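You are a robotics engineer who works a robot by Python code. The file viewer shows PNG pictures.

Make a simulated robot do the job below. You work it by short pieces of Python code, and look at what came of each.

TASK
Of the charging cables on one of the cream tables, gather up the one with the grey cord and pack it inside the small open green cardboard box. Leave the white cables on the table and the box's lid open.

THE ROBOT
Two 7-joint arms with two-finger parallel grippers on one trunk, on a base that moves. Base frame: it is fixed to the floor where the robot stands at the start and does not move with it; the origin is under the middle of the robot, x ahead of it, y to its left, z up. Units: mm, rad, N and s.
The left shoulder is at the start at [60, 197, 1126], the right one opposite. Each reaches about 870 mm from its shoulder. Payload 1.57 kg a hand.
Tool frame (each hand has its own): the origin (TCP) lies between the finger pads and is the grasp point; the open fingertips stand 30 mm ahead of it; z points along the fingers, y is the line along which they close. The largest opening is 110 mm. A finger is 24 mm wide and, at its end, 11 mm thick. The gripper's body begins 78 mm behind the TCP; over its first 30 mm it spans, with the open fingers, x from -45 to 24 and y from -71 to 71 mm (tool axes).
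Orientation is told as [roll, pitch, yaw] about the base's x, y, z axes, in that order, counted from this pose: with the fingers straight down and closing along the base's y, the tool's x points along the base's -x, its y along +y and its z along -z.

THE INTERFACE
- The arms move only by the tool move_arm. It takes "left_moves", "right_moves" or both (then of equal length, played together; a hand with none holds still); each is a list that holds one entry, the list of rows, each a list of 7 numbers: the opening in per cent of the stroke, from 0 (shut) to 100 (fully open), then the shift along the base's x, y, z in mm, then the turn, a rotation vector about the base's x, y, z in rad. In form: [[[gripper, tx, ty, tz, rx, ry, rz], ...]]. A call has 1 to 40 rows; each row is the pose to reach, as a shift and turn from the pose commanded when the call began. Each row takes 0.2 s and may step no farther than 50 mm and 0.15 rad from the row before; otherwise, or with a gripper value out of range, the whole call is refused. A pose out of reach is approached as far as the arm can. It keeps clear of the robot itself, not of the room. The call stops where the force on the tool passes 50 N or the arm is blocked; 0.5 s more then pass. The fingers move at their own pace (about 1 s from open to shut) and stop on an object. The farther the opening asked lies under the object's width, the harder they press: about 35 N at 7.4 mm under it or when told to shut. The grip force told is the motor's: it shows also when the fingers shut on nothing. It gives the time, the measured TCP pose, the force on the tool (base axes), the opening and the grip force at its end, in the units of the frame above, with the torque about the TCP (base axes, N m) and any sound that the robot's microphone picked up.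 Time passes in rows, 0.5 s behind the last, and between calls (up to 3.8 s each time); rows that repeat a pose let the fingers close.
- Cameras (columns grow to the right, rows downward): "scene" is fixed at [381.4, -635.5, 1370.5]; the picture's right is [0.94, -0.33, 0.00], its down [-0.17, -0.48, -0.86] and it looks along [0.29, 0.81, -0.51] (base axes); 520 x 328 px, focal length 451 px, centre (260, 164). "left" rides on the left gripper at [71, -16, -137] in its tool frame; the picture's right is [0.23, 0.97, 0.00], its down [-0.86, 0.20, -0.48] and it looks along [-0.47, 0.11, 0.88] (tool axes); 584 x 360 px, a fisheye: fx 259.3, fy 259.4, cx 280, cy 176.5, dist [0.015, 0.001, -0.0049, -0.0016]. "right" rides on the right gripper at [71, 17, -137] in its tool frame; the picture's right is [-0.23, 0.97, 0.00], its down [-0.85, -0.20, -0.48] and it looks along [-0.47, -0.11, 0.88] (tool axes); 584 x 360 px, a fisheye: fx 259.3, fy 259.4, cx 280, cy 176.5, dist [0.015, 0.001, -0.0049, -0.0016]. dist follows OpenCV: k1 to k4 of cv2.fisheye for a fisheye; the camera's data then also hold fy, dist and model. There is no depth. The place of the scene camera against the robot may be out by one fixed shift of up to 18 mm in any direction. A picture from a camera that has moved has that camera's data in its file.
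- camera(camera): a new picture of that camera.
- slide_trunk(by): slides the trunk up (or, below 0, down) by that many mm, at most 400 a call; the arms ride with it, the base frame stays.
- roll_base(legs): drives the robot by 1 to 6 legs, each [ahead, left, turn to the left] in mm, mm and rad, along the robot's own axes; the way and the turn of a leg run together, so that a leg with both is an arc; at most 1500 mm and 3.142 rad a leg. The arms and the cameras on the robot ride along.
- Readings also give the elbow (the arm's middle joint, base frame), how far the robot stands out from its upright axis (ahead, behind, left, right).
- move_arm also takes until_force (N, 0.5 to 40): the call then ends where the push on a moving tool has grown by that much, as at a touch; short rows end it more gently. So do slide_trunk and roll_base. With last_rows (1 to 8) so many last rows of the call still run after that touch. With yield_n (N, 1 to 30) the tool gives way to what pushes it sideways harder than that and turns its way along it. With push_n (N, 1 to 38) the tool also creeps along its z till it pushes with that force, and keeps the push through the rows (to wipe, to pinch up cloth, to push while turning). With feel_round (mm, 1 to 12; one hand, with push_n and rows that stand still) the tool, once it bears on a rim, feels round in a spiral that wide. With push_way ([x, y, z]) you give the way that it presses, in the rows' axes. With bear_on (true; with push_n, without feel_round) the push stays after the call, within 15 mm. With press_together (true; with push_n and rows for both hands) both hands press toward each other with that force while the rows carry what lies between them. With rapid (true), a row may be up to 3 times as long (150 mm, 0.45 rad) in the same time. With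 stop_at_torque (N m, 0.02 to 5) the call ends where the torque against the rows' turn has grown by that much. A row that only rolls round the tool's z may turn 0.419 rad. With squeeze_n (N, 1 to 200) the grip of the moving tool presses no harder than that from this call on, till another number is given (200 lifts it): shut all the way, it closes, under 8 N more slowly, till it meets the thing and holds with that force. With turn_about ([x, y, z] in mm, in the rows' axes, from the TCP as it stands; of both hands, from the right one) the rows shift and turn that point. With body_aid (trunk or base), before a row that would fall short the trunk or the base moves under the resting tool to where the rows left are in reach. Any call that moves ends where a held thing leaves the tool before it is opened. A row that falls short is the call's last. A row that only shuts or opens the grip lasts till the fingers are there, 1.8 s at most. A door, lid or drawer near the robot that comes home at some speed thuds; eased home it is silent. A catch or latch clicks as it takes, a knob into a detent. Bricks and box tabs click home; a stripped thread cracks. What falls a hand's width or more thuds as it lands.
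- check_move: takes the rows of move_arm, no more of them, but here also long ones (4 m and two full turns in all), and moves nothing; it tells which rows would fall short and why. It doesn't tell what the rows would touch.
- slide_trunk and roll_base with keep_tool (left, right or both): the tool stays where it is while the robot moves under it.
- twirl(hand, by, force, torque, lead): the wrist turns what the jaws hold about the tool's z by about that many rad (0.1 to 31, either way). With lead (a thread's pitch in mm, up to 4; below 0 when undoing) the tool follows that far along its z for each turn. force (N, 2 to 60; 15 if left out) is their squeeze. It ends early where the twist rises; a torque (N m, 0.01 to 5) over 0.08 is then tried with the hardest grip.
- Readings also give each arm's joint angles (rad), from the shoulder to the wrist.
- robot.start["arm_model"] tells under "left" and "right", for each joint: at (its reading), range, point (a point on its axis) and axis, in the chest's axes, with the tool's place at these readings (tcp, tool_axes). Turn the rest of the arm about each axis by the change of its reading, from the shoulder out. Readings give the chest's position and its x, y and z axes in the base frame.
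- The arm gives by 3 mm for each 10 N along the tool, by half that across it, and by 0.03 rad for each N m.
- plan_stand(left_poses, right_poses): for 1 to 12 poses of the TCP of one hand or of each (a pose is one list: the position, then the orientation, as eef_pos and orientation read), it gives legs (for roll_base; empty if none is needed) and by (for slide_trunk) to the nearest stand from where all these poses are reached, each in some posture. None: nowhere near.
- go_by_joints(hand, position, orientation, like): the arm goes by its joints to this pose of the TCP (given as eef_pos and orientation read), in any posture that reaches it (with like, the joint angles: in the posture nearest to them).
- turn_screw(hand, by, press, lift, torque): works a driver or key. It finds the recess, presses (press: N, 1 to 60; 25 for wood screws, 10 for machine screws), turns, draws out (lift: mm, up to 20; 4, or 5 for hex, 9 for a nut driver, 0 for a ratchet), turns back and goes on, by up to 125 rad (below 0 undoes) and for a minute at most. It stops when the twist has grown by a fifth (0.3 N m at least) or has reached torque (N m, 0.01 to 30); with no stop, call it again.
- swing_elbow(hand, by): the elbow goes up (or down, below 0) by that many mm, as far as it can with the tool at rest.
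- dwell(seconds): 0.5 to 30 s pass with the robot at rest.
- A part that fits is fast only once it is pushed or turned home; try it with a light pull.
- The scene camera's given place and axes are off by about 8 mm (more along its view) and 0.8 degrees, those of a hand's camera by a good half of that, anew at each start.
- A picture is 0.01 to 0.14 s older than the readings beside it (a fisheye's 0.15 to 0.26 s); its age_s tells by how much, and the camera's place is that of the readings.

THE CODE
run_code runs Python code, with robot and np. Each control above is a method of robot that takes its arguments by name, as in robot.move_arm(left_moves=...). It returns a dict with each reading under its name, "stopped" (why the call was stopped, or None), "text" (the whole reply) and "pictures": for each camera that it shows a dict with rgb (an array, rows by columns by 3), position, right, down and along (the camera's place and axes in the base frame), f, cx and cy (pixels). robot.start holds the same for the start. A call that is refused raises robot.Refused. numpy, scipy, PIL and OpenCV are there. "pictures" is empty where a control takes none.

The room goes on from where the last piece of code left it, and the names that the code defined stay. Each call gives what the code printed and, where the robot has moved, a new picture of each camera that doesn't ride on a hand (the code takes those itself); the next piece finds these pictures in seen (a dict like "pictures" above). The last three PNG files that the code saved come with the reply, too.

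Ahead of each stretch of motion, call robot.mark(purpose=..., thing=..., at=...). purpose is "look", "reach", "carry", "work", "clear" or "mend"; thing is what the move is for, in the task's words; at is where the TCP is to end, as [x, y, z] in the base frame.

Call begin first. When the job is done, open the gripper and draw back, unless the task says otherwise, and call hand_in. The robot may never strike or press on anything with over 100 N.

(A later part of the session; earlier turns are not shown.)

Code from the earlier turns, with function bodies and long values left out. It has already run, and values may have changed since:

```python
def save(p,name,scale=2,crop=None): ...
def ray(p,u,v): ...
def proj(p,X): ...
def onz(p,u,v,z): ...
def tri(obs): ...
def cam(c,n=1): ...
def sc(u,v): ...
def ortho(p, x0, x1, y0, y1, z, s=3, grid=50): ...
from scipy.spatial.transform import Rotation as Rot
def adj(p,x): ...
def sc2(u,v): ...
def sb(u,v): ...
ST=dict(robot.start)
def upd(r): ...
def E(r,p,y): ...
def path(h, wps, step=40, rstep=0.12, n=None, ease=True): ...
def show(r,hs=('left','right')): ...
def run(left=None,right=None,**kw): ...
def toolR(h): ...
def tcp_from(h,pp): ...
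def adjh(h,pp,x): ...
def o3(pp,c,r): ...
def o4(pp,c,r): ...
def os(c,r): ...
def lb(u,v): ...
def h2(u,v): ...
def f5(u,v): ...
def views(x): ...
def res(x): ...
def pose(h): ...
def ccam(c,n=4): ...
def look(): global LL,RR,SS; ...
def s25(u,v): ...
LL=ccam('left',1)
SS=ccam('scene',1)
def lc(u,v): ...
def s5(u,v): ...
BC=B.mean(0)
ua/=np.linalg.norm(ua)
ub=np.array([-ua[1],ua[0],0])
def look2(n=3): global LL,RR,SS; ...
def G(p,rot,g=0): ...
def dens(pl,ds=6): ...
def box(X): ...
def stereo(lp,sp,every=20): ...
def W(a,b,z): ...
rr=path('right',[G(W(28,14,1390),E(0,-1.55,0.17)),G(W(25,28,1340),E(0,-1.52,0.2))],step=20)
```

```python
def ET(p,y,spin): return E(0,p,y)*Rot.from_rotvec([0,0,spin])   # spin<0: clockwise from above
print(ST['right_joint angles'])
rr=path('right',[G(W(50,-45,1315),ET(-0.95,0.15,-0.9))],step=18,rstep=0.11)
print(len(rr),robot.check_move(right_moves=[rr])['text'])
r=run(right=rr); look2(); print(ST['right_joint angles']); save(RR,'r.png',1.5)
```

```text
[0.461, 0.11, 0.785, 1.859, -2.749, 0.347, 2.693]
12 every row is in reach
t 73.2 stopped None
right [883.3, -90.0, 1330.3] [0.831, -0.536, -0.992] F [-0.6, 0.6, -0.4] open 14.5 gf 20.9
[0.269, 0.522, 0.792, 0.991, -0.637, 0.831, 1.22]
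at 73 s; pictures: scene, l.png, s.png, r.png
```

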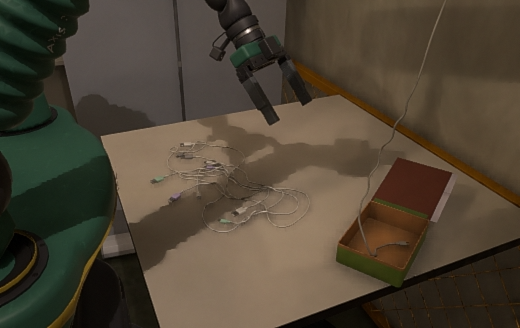

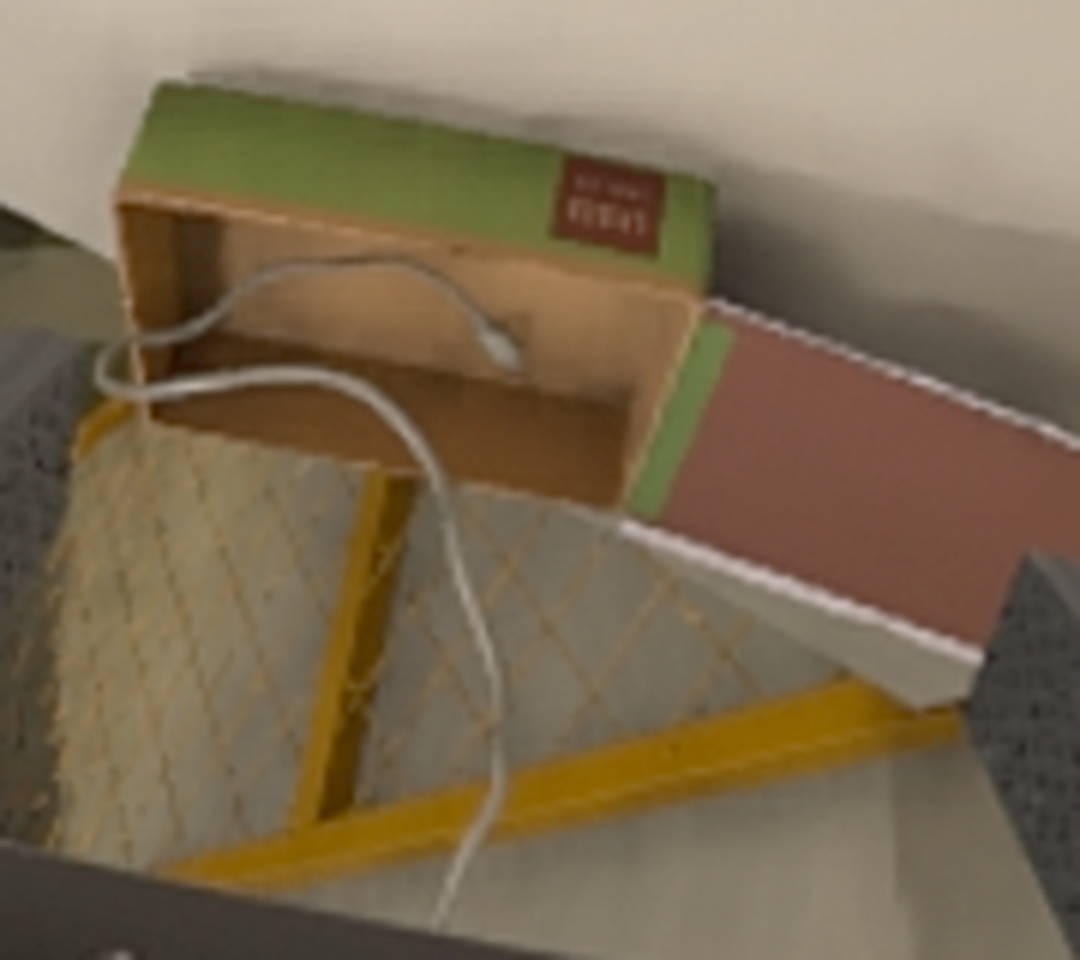

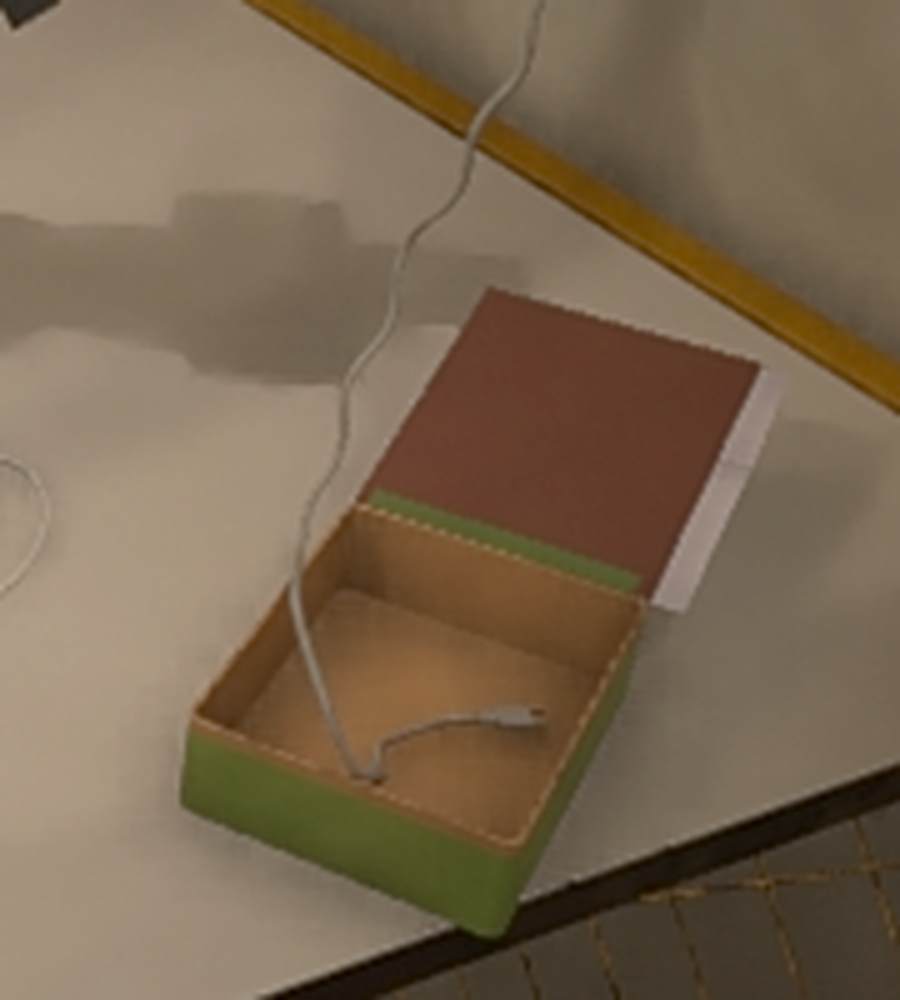

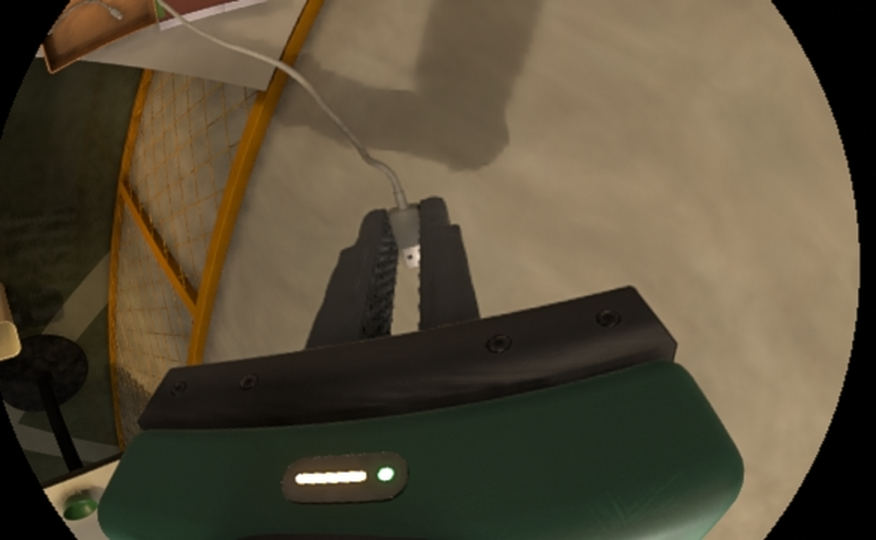

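```python
stereo([(520,368),(480,320),(430,275),(390,259),(330,264),(275,272),(235,298),(200,325),(160,337),(125,343),(100,372),(125,392),(200,387),(280,374),(340,381),(395,412),(435,470),(455,560),(485,645),(497,720),(497,800),(465,855),(440,925)],
       [(547,717),(480,718),(430,724),(385,740),(376,760),(378,778),(358,775),(330,715),(305,650),(294,590),(305,520),(340,455),(347,385),(385,335),(407,245),(460,195),(480,120),(525,70)],15)
```

```text
[895. -92. 773.] box [ 38. -42.] 0.2
[879. -87. 773.] box [ 28. -28.] 0.2
[862. -82. 773.] box [ 18. -14.] 0.9
[846. -80. 773.] box [ 6. -2.] 0.2
[830. -82. 773.] box [-8.  6.] 1.0
[818. -92. 778.] box [-24.   5.] 0.3
[ 809. -105.  780.] box [-39.   0.] 0.2
[ 799. -114.  790.] box [-52.  -2.] 0.4
[ 792. -125.  802.] box [-64.  -6.] 1.4
[ 781. -132.  812.] box [-77.  -4.] 0.2
[ 772. -137.  825.] box [-88.  -3.] 0.2
[ 769. -125.  836.] box [-83.   8.] 0.8
[ 769. -112.  846.] box [-75.  19.] 0.6
[772. -96. 851.] box [-62.  29.] 0.5
[779. -81. 851.] box [-48.  37.] 0.1
[787. -67. 850.] box [-33.  44.] 0.0
[796. -54. 850.] box [-18.  48.] 0.1
[805. -42. 853.] box [-4. 52.] 0.9
[816. -33. 862.] box [10. 53.] 0.0
[826. -29. 874.] box [21. 51.] 0.1
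[829. -23. 890.] box [26. 53.] 0.2
[834. -20. 903.] box [33. 53.] 0.7
[844. -19. 916.] box [41. 47.] 0.3
[848. -17. 931.] box [46. 47.] 0.9
[851. -15. 948.] box [49. 46.] 0.8
[853. -21. 963.] box [47. 40.] 0.4
[855. -30. 976.] box [43. 32.] 1.0
at 73 s; pictures: none, as the robot has not moved
```

```python
rr=path('right',[G(W(130,-60,1315),ET(-1.15,0.15,-1.5))],step=18,rstep=0.11)
print(len(rr),robot.check_move(right_moves=[rr])['text'])
r=run(right=rr); look2(); print(ST['right_joint angles']); save(RR,'r.png',1.5)
```

```text
8 every row is in reach
t 75.5 stopped None
right [954.7, -52.2, 1327.2] [1.15, -0.069, -1.393] F [-0.4, -0.2, -0.1] open 14.5 gf 20.8
[0.044, 0.698, 0.599, 0.792, -0.742, 0.621, 1.894]
at 77 s; pictures: scene, l.png, s.png, r.png
```

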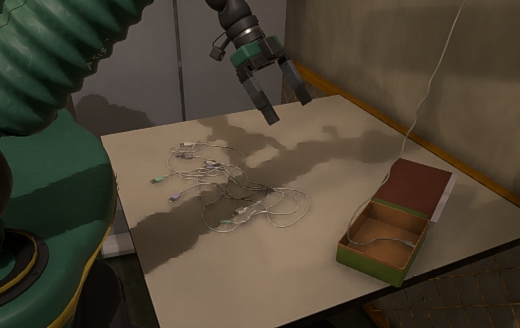

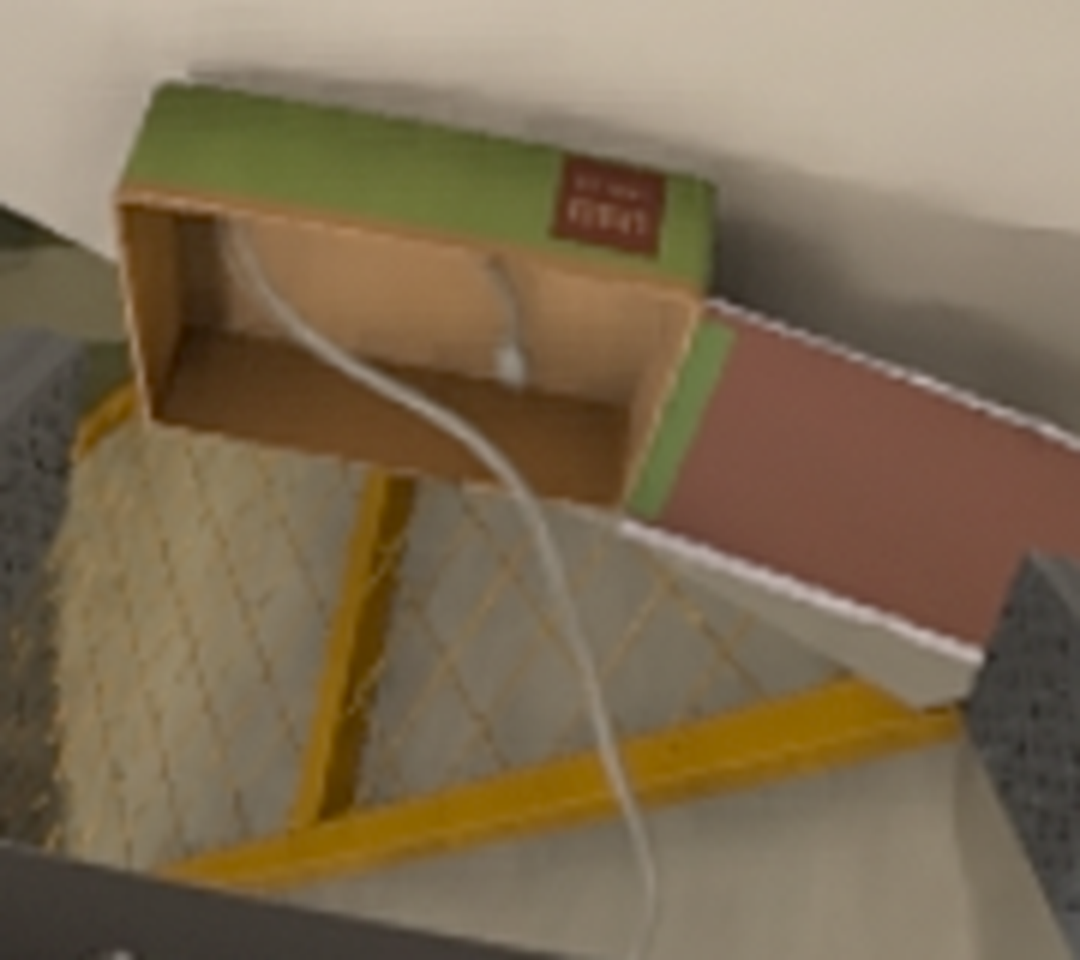

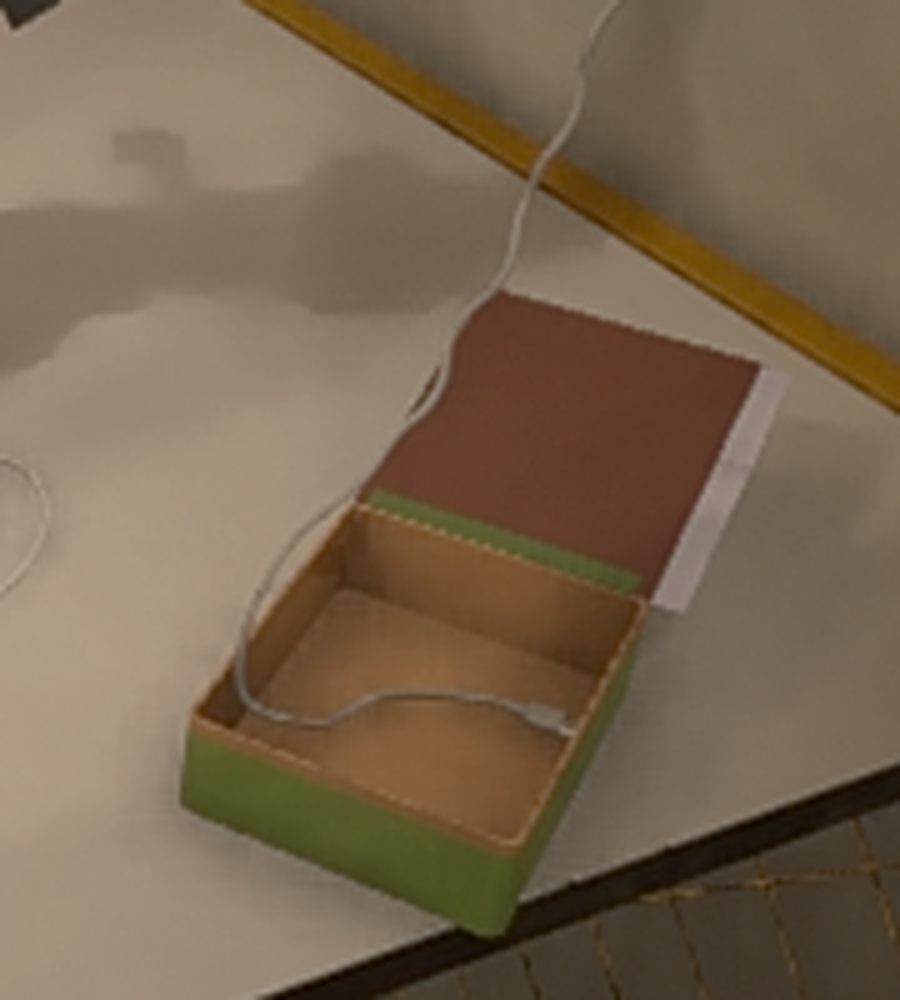

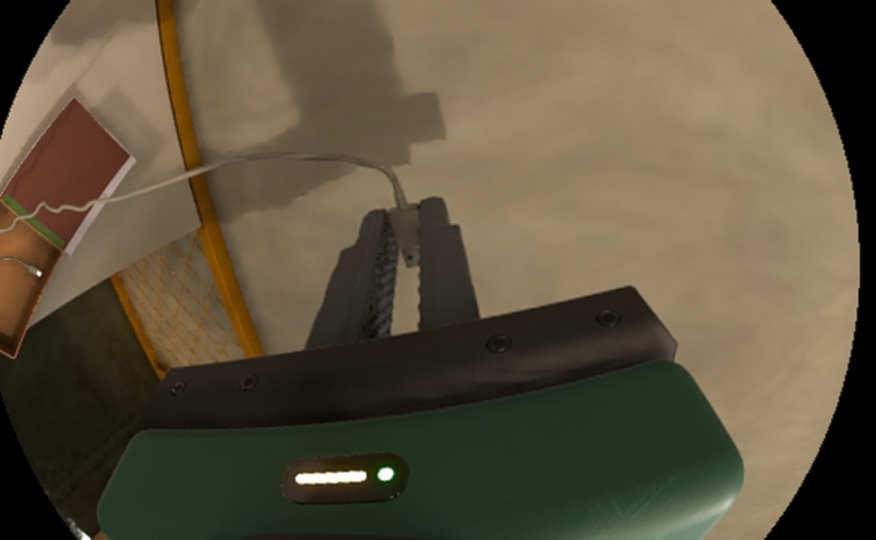

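```python
for u in [(575,733),(480,700),(380,697),(320,722),(270,718)]: print(box(onz(SS,*s5(*u),774)))
stereo([(238,228),(255,280),(310,340),(400,392),(470,435),(525,505),(555,580),(590,690),(625,790),(652,880),(645,950)],
       [(243,695),(243,650),(262,595),(290,548),(350,497),(385,460),(440,390),(455,340),(508,275),(522,205),(545,160),(578,115),(585,55),(615,0)],15)
```

```text
[ 33.38 -53.8  774.  ]
[ 32.41 -16.22 774.  ]
[ 12.51  17.81 774.  ]
[-14.69  32.17 774.  ]
[-23.16  49.59 774.  ]
[769. -71. 805.] box [-50.  51.] 3.2
[771. -63. 817.] box [-43.  57.] 0.4
[778. -57. 830.] box [-34.  57.] 0.3
[788. -50. 840.] box [-22.  56.] 0.2
[801. -42. 846.] box [-7. 55.] 1.0
[816. -37. 850.] box [ 8. 50.] 0.7
[829. -32. 854.] box [22. 46.] 1.0
[842. -28. 861.] box [34. 41.] 0.2
[855. -25. 870.] box [46. 36.] 0.9
[866. -24. 883.] box [55. 30.] 0.4
[874. -22. 897.] box [63. 27.] 0.4
[880. -19. 911.] box [70. 26.] 1.0
[890. -19. 924.] box [78. 20.] 0.4
[899. -18. 937.] box [86. 15.] 0.5
[903. -13. 951.] box [92. 17.] 0.7
[907. -12. 967.] box [95. 15.] 0.0
at 77 s; pictures: none, as the robot has not moved
```

```python
rr=path('right',[G(W(115,-50,1315),ET(-1.1,0.15,-0.3)),G(W(100,-25,1305),ET(-1.05,0.15,0.9))],step=18,rstep=0.14)
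print(len(rr),robot.check_move(right_moves=[rr])['text'])
r=run(right=rr); look2(); print(ST['right_joint angles']); save(RR,'r.png',1.5)
```

```text
20 every row is in reach
t 81.0 stopped None
right [909.0, -46.9, 1320.0] [-0.938, -0.567, 1.344] F [0.2, 0.1, -0.9] open 14.5 gf 20.6
[0.234, 0.654, 0.977, 0.969, -1.019, 0.784, -0.346]
at 81 s; pictures: scene, l.png, s.png, r.png
```

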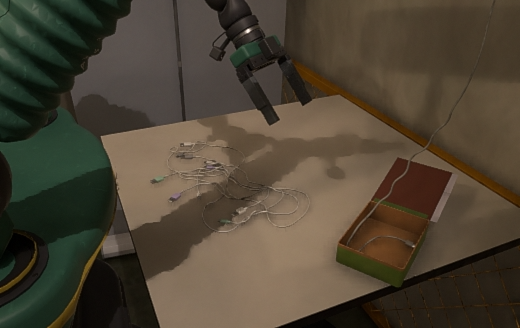

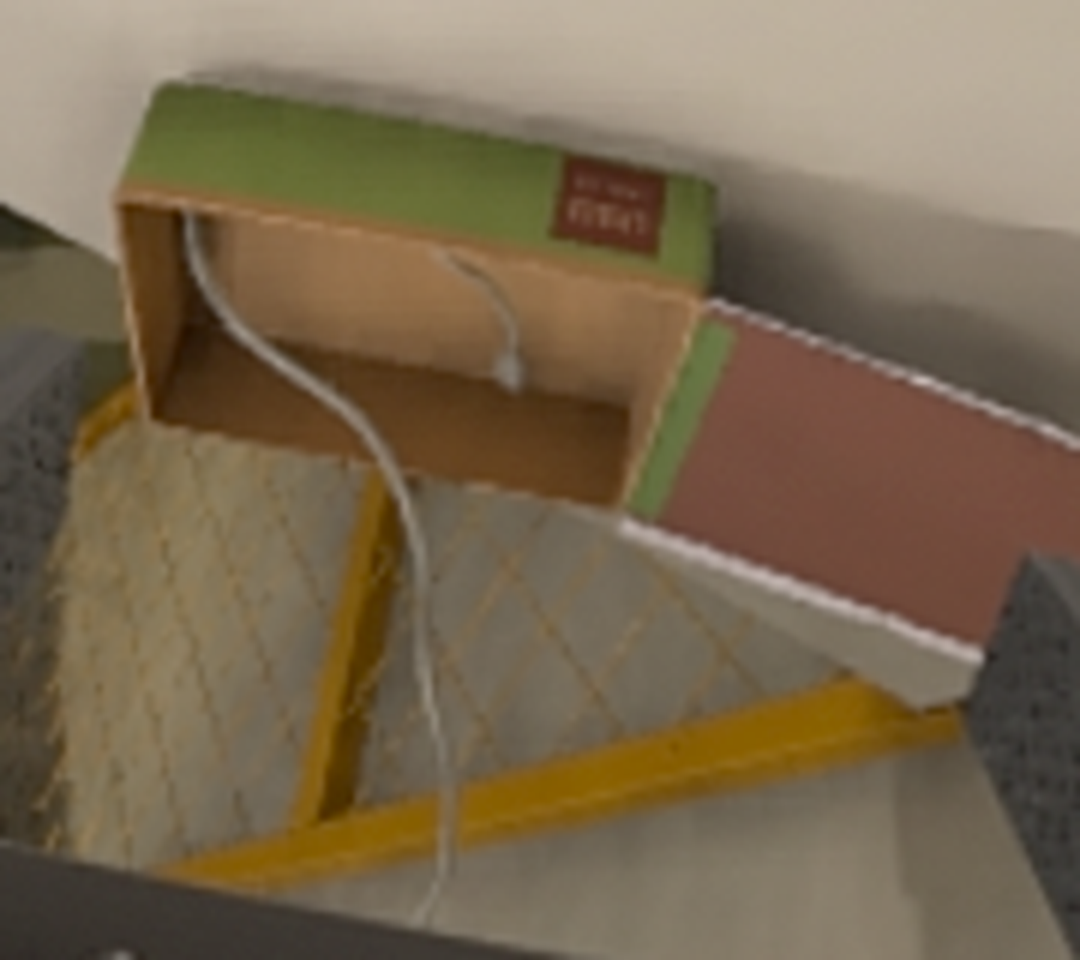

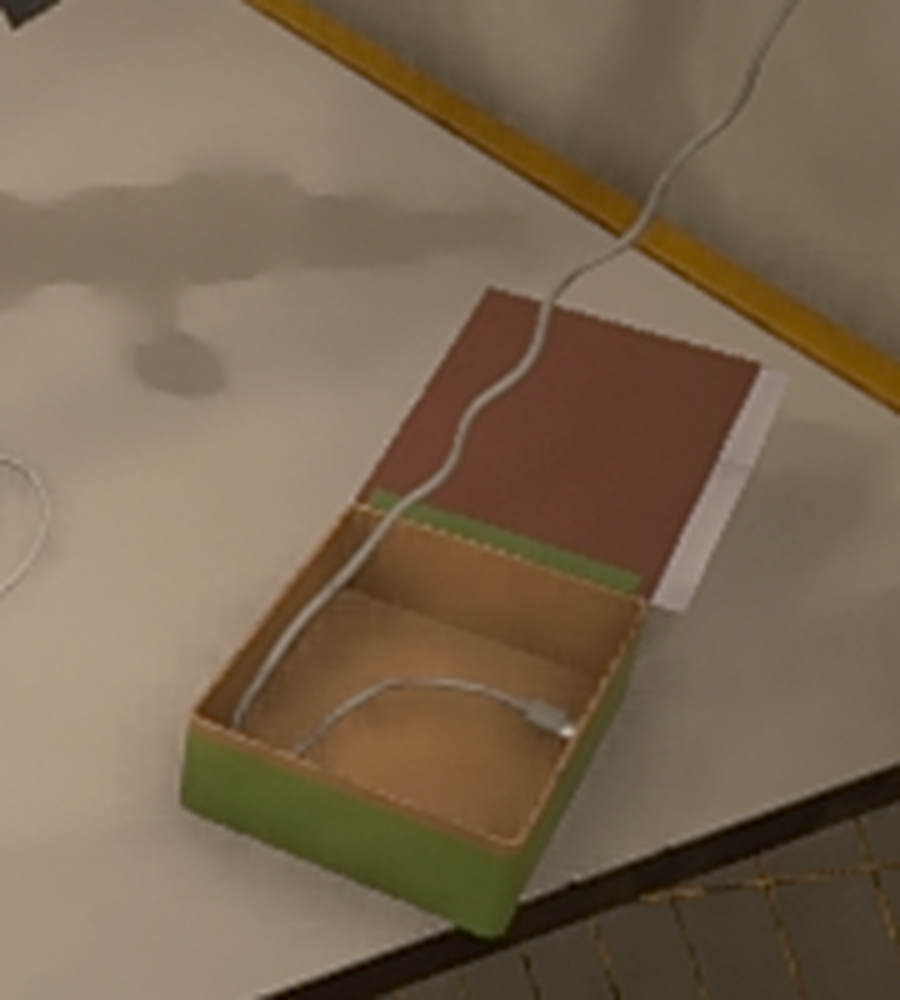

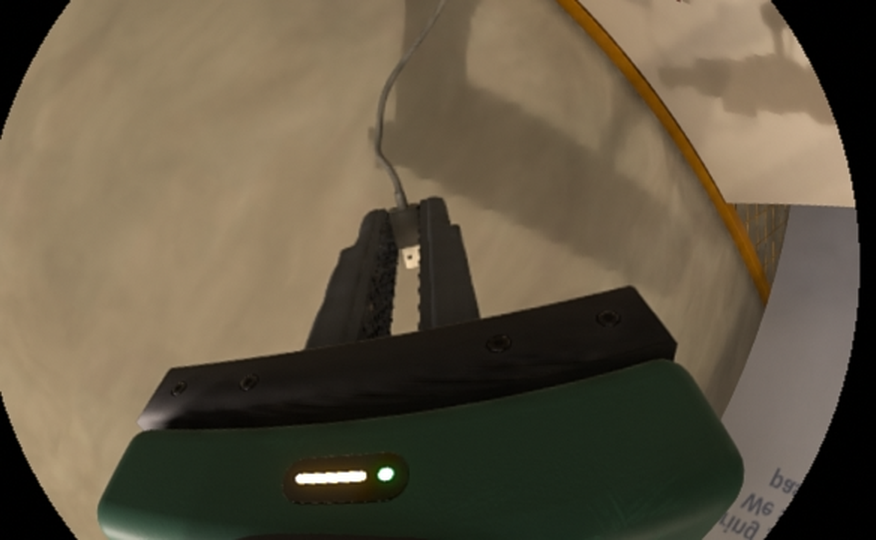

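```python
for u in [(575,733),(480,690),(400,682),(340,715),(300,752)]: print(box(onz(SS,*s5(*u),774)))
stereo([(190,212),(195,265),(235,325),(300,378),(355,420),(395,480),(418,550),(422,660),(440,750),(450,830),(445,880),(425,920)],
       [(238,728),(262,680),(295,625),(350,570),(395,512),(450,465),(470,410),(535,355),(550,295),(630,240),(670,170),(735,110),(790,5)],15)
```

```text
[ 33.38 -53.8  774.  ]
[ 38.38 -14.21 774.  ]
[ 25.71  14.4  774.  ]
[ -6.46  27.13 774.  ]
[-35.38  32.01 774.  ]
[760. -83. 800.] box [-65.  47.] 0.6
[766. -82. 815.] box [-59.  45.] 0.8
[776. -78. 827.] box [-48.  42.] 0.1
[788. -72. 836.] box [-36.  39.] 0.1
[802. -67. 842.] box [-21.  34.] 0.2
[817. -61. 849.] box [-6. 30.] 0.7
[829. -58. 859.] box [ 6. 25.] 0.0
[840. -58. 870.] box [14. 19.] 0.8
[850. -61. 882.] box [20. 10.] 0.3
[854. -62. 898.] box [24.  7.] 0.3
[861. -62. 912.] box [29.  3.] 0.4
[870. -65. 924.] box [34. -6.] 0.5
[877. -66. 939.] box [ 39. -11.] 0.9
[880. -65. 955.] box [ 42. -11.] 0.2
[884. -74. 967.] box [ 40. -21.] 0.5
at 81 s; pictures: none, as the robot has not moved
```

```python
rr=path('right',[G(W(95,-85,1275),ET(-0.95,0.15,1.8))],step=14,rstep=0.13)
print(len(rr),robot.check_move(right_moves=[rr])['text'])
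r=run(right=rr); look2(); print(ST['right_joint angles']); save(RR,'r.png',1.5)
```

```text
9 every row is in reach
t 83.2 stopped None
right [942.6, -94.4, 1289.3] [-0.936, 0.188, 1.857] F [0.4, -0.7, 0.3] open 14.6 gf 20.7
[0.227, 0.841, 1.086, 0.705, -1.026, 0.939, -1.484]
at 84 s; pictures: scene, l.png, s.png, r.png
```

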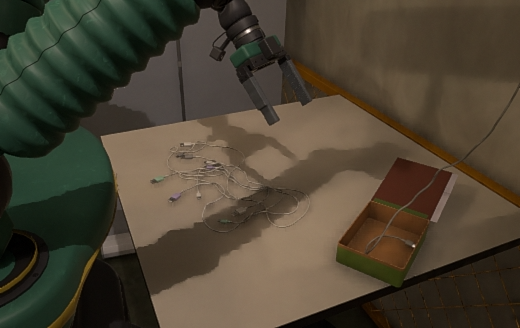

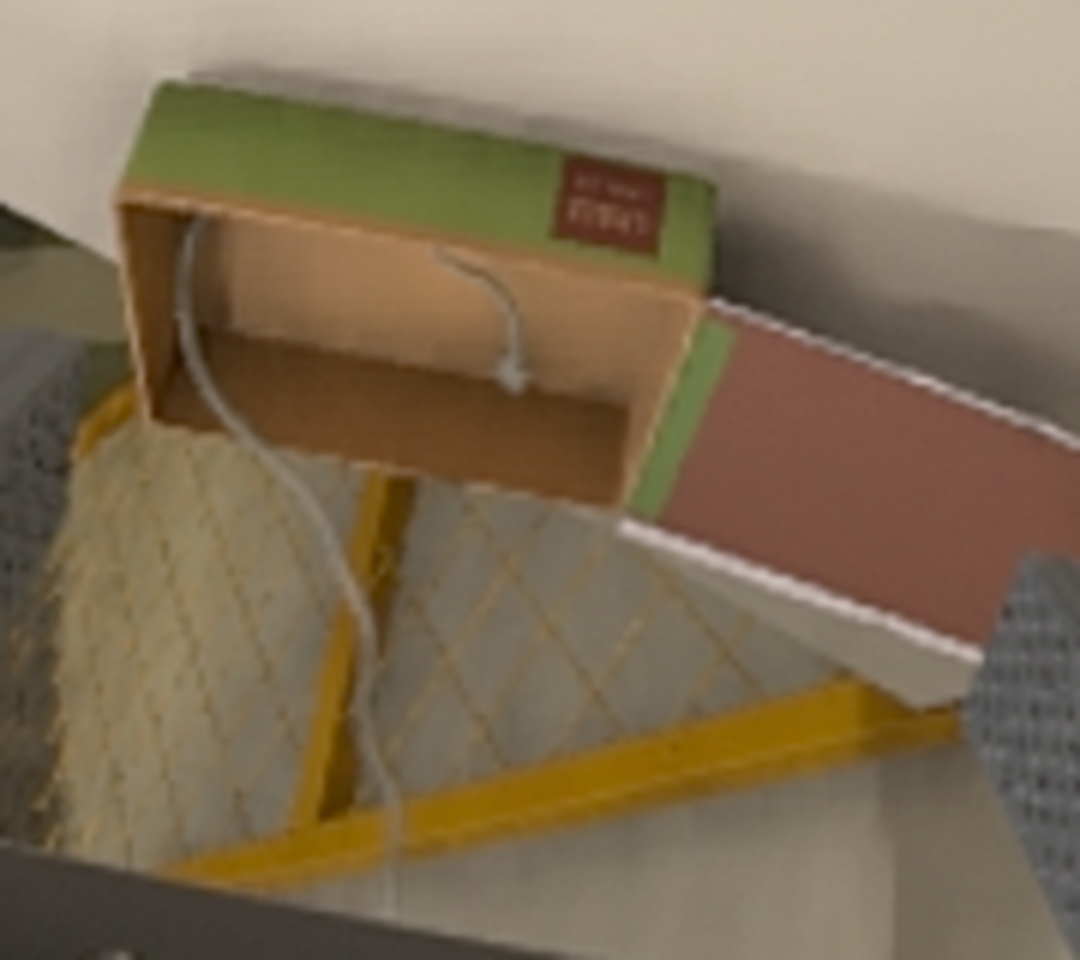

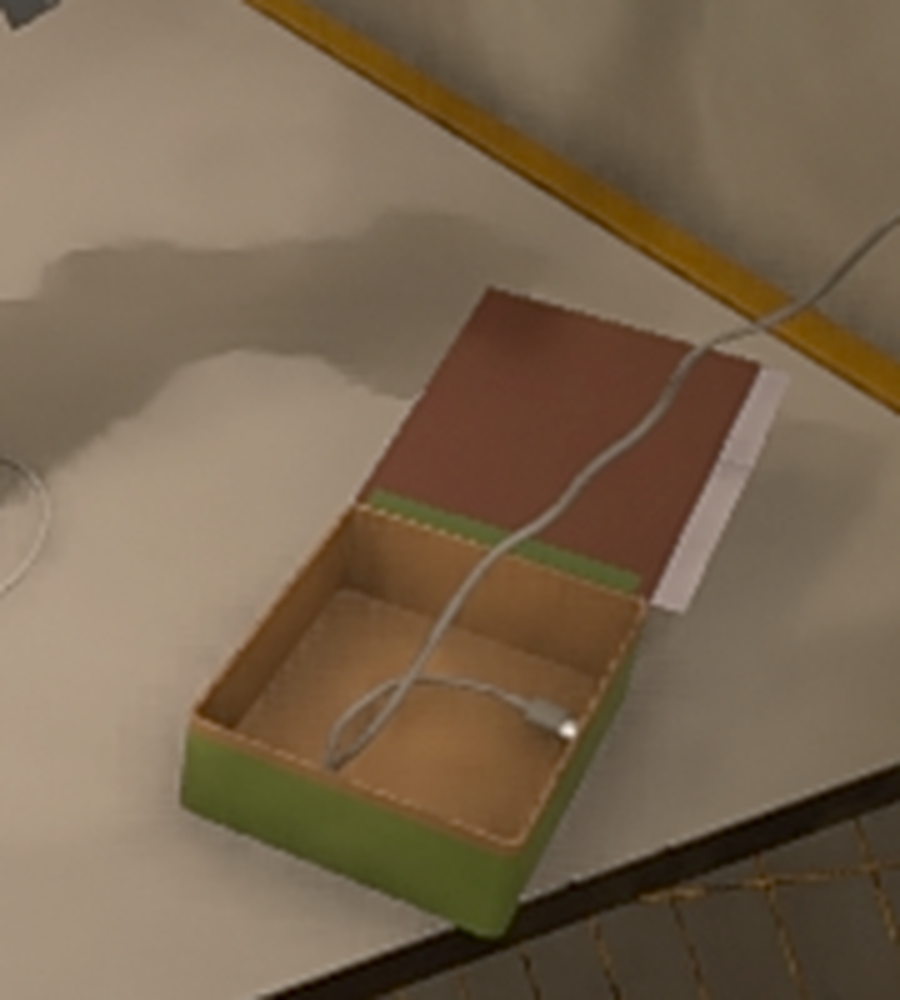

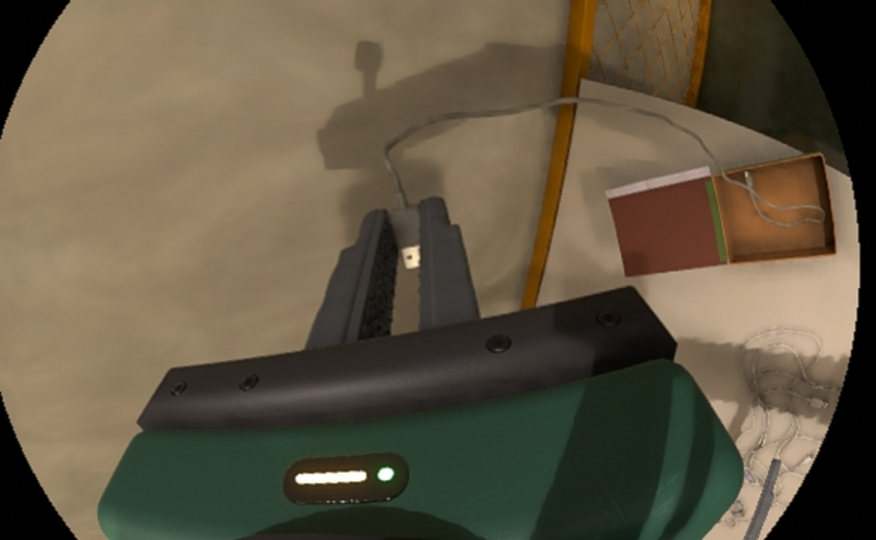

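```python
stereo([(190,255),(183,310),(200,375),(240,430),(300,495),(345,575),(368,640),(362,720),(392,800),(390,915)],
       [(338,765),(365,740),(400,695),(435,635),(480,570),(545,520),(590,470),(650,420),(695,355),(790,310),(850,265),(895,222)],15)
save(RR,'r.png',8,(450,80,570,190))
```

```text
[ 780. -111.  795.] box [-65.  12.] 11.2
[ 784. -118.  808.] box [-66.   5.] 1.0
[ 793. -119.  820.] box [-60.  -2.] 0.2
[ 804. -116.  831.] box [-49.  -6.] 0.1
[ 814. -111.  840.] box [-38.  -8.] 0.3
[ 826. -105.  849.] box [-26. -10.] 1.0
[ 837. -101.  859.] box [-14. -14.] 0.2
[ 849. -100.  870.] box [ -4. -20.] 0.8
[ 861. -102.  881.] box [  4. -29.] 0.0
[ 869. -105.  894.] box [  9. -37.] 0.2
[ 875. -110.  909.] box [ 11. -44.] 0.0
[ 887. -111.  920.] box [ 19. -52.] 0.2
[ 895. -113.  934.] box [ 25. -59.] 0.2
[ 900. -116.  949.] box [ 28. -64.] 0.7
at 84 s; pictures: r.png
```

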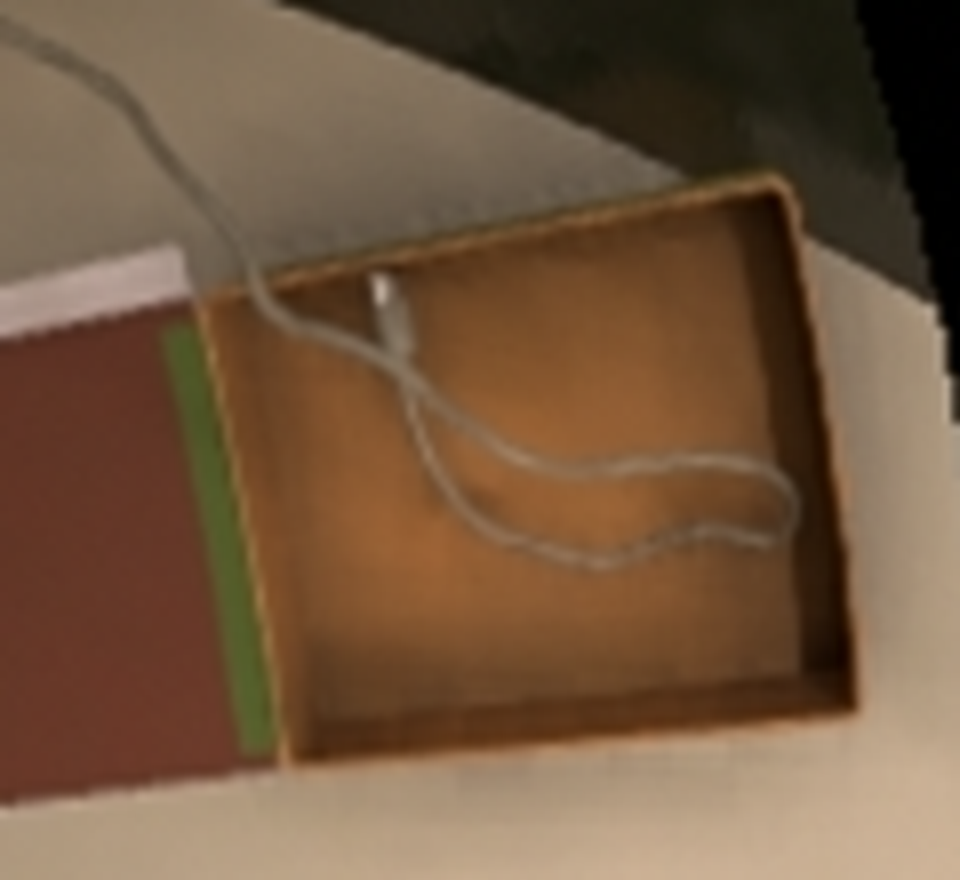

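```python
def look3():
    look2()
    u=proj(RR,W(0,0,800)); x0=int(np.clip(u[0]-80,0,584-160)); y0=int(np.clip(u[1]-70,0,360-140))
    global RC; RC=(x0,y0); print('right crop',RC); save(RR,'r.png',6,(x0,y0,x0+160,y0+140))
rr=path('right',[G(W(100,-35,1205),ET(-0.85,0.15,2.1))],step=14,rstep=0.13)
print(len(rr),robot.check_move(right_moves=[rr])['text'])
r=run(right=rr); look3(); print(ST['right_joint angles'])
```

```text
9 every row is in reach
t 86.0 stopped None
right [915.7, -52.3, 1221.2] [-0.776, 0.384, 2.093] F [-0.8, 0.0, -0.1] open 14.6 gf 20.8
right crop (393, 88)
[0.264, 0.824, 1.094, 0.979, -1.112, 0.906, -1.553]
at 87 s; pictures: scene, l.png, s.png, r.png
```

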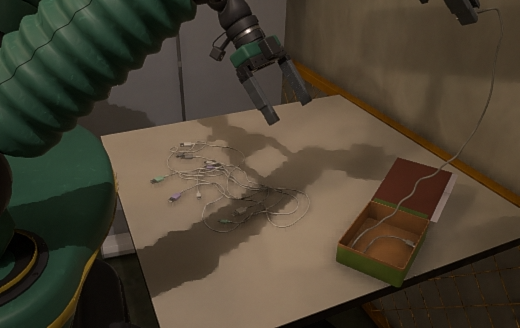

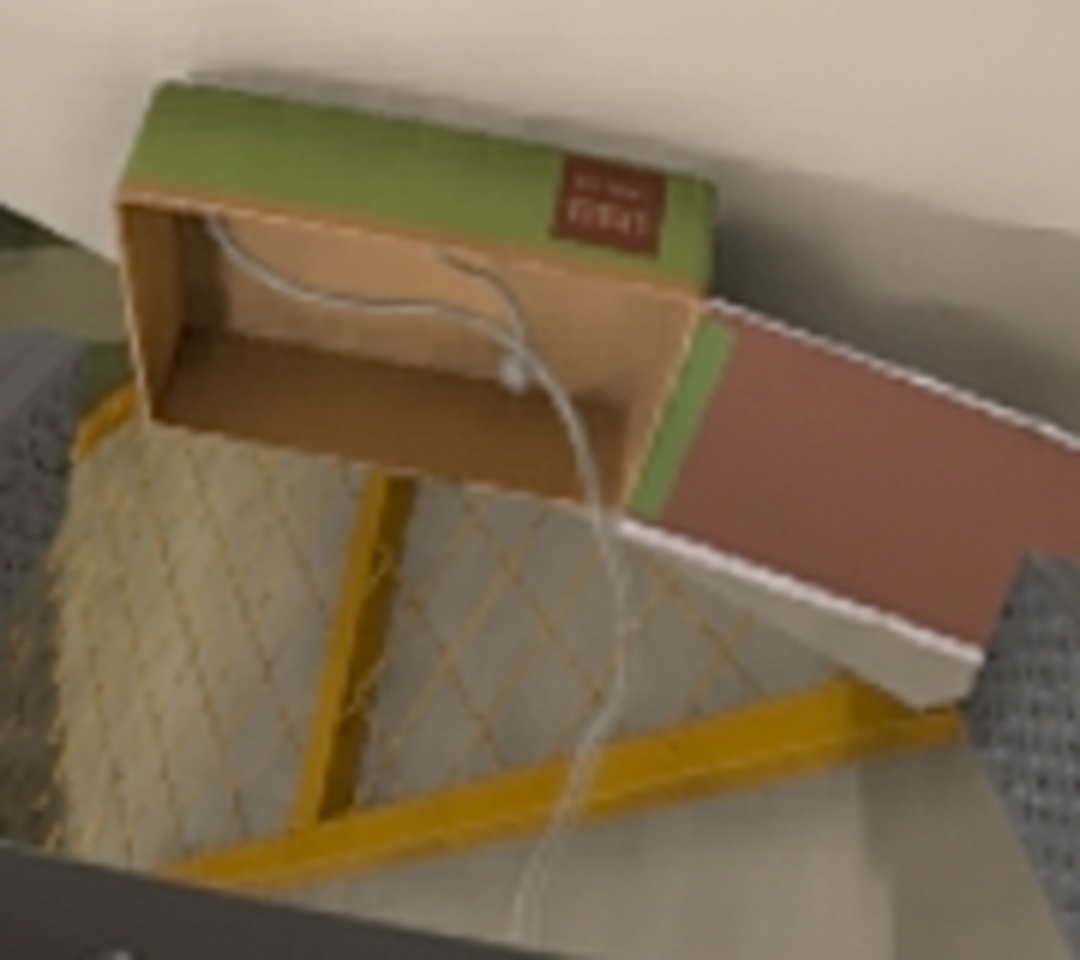

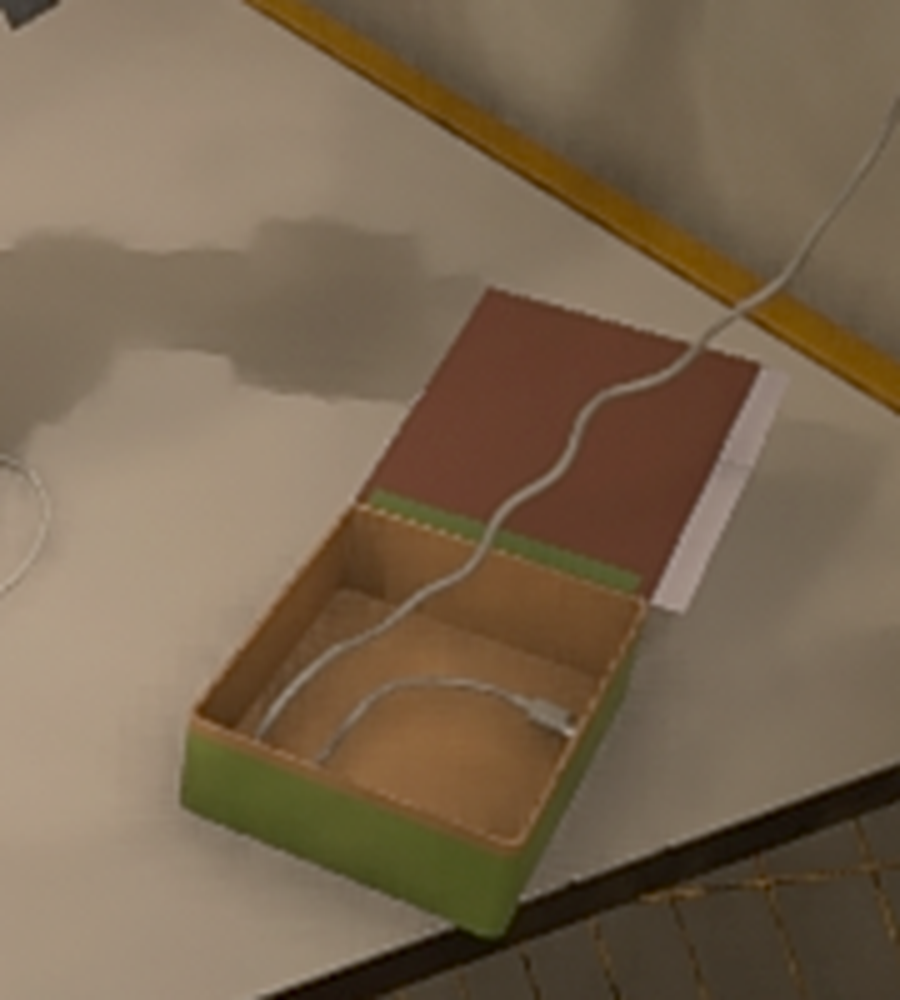

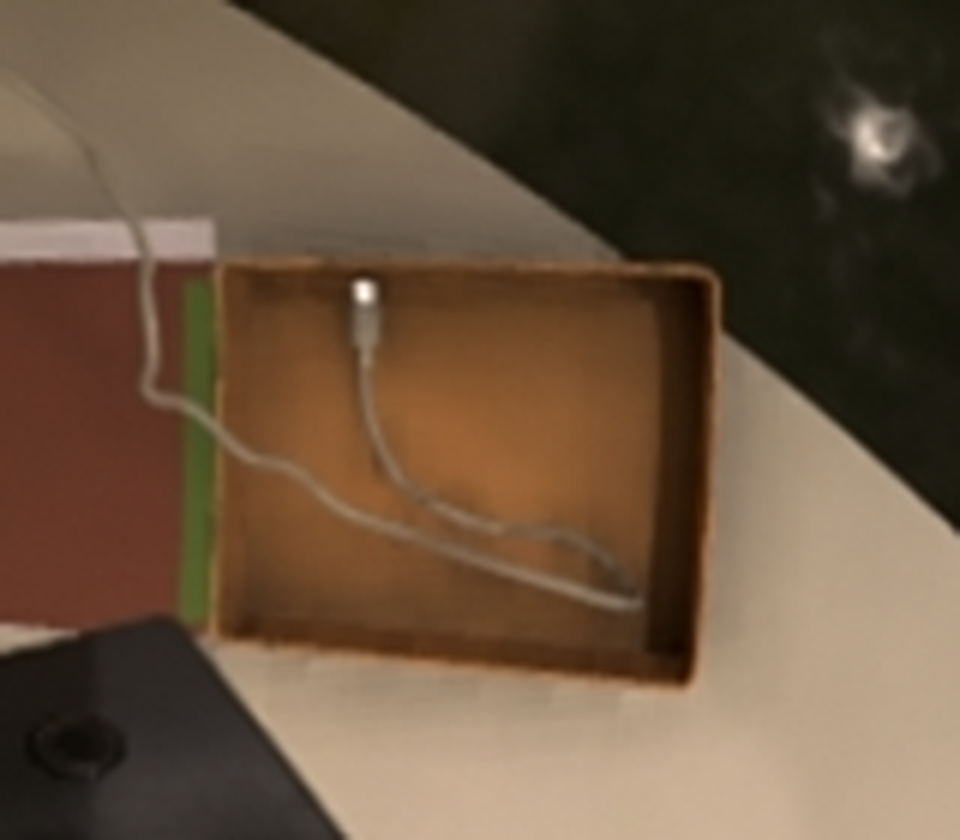

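```python
stereo([(212,220),(245,263),(300,293),(370,308),(440,312),(490,328),(535,365),(575,430),(600,520),(622,600),(618,690),(585,770),(550,845),(525,900),(522,940)],
       [(260,738),(290,690),(335,652),(380,630),(420,597),(475,565),(500,512),(565,465),(592,402),(675,372),(715,328),(785,278),(850,190),(897,110)],15)
```

```text
[768. -86. 796.] box [-60.  40.] 1.2
[779. -81. 806.] box [-48.  37.] 0.7
[793. -75. 811.] box [-33.  33.] 1.0
[807. -68. 811.] box [-18.  30.] 1.1
[821. -62. 808.] box [-3. 27.] 0.6
[835. -55. 804.] box [13. 24.] 1.1
[850. -49. 804.] box [28. 20.] 1.1
[865. -45. 809.] box [42. 14.] 0.4
[879. -47. 816.] box [53.  4.] 0.2
[889. -45. 829.] box [61. -1.] 0.0
[897. -45. 843.] box [68. -5.] 0.1
[909. -48. 855.] box [ 76. -15.] 0.4
[918. -50. 868.] box [ 81. -22.] 0.5
[920. -50. 883.] box [ 83. -24.] 0.1
[924. -57. 897.] box [ 82. -31.] 0.8
[931. -68. 908.] box [ 81. -44.] 0.7
[934. -78. 919.] box [ 78. -54.] 1.0
[934. -85. 934.] box [ 73. -60.] 0.3
[936. -93. 947.] box [ 70. -67.] 0.9
at 87 s; pictures: none, as the robot has not moved
```

```python
rr=path('right',[G(W(55,-28,1190),ET(-0.8,0.15,1.6)),G(W(20,-15,1155),ET(-0.75,0.15,1.1))],step=14,rstep=0.13)
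print(len(rr),robot.check_move(right_moves=[rr])['text'])
r=run(right=rr); look3(); print(ST['right_joint angles'])
```

```text
10 every row is in reach
t 89.5 stopped None
right [844.7, -83.3, 1174.6] [-0.693, -0.31, 1.363] F [0.6, -0.2, 0.3] open 14.5 gf 20.8
right crop (325, 0)
[0.476, 0.588, 1.018, 1.426, -0.909, 0.738, -0.489]
at 90 s; pictures: scene, l.png, s.png, r.png
```

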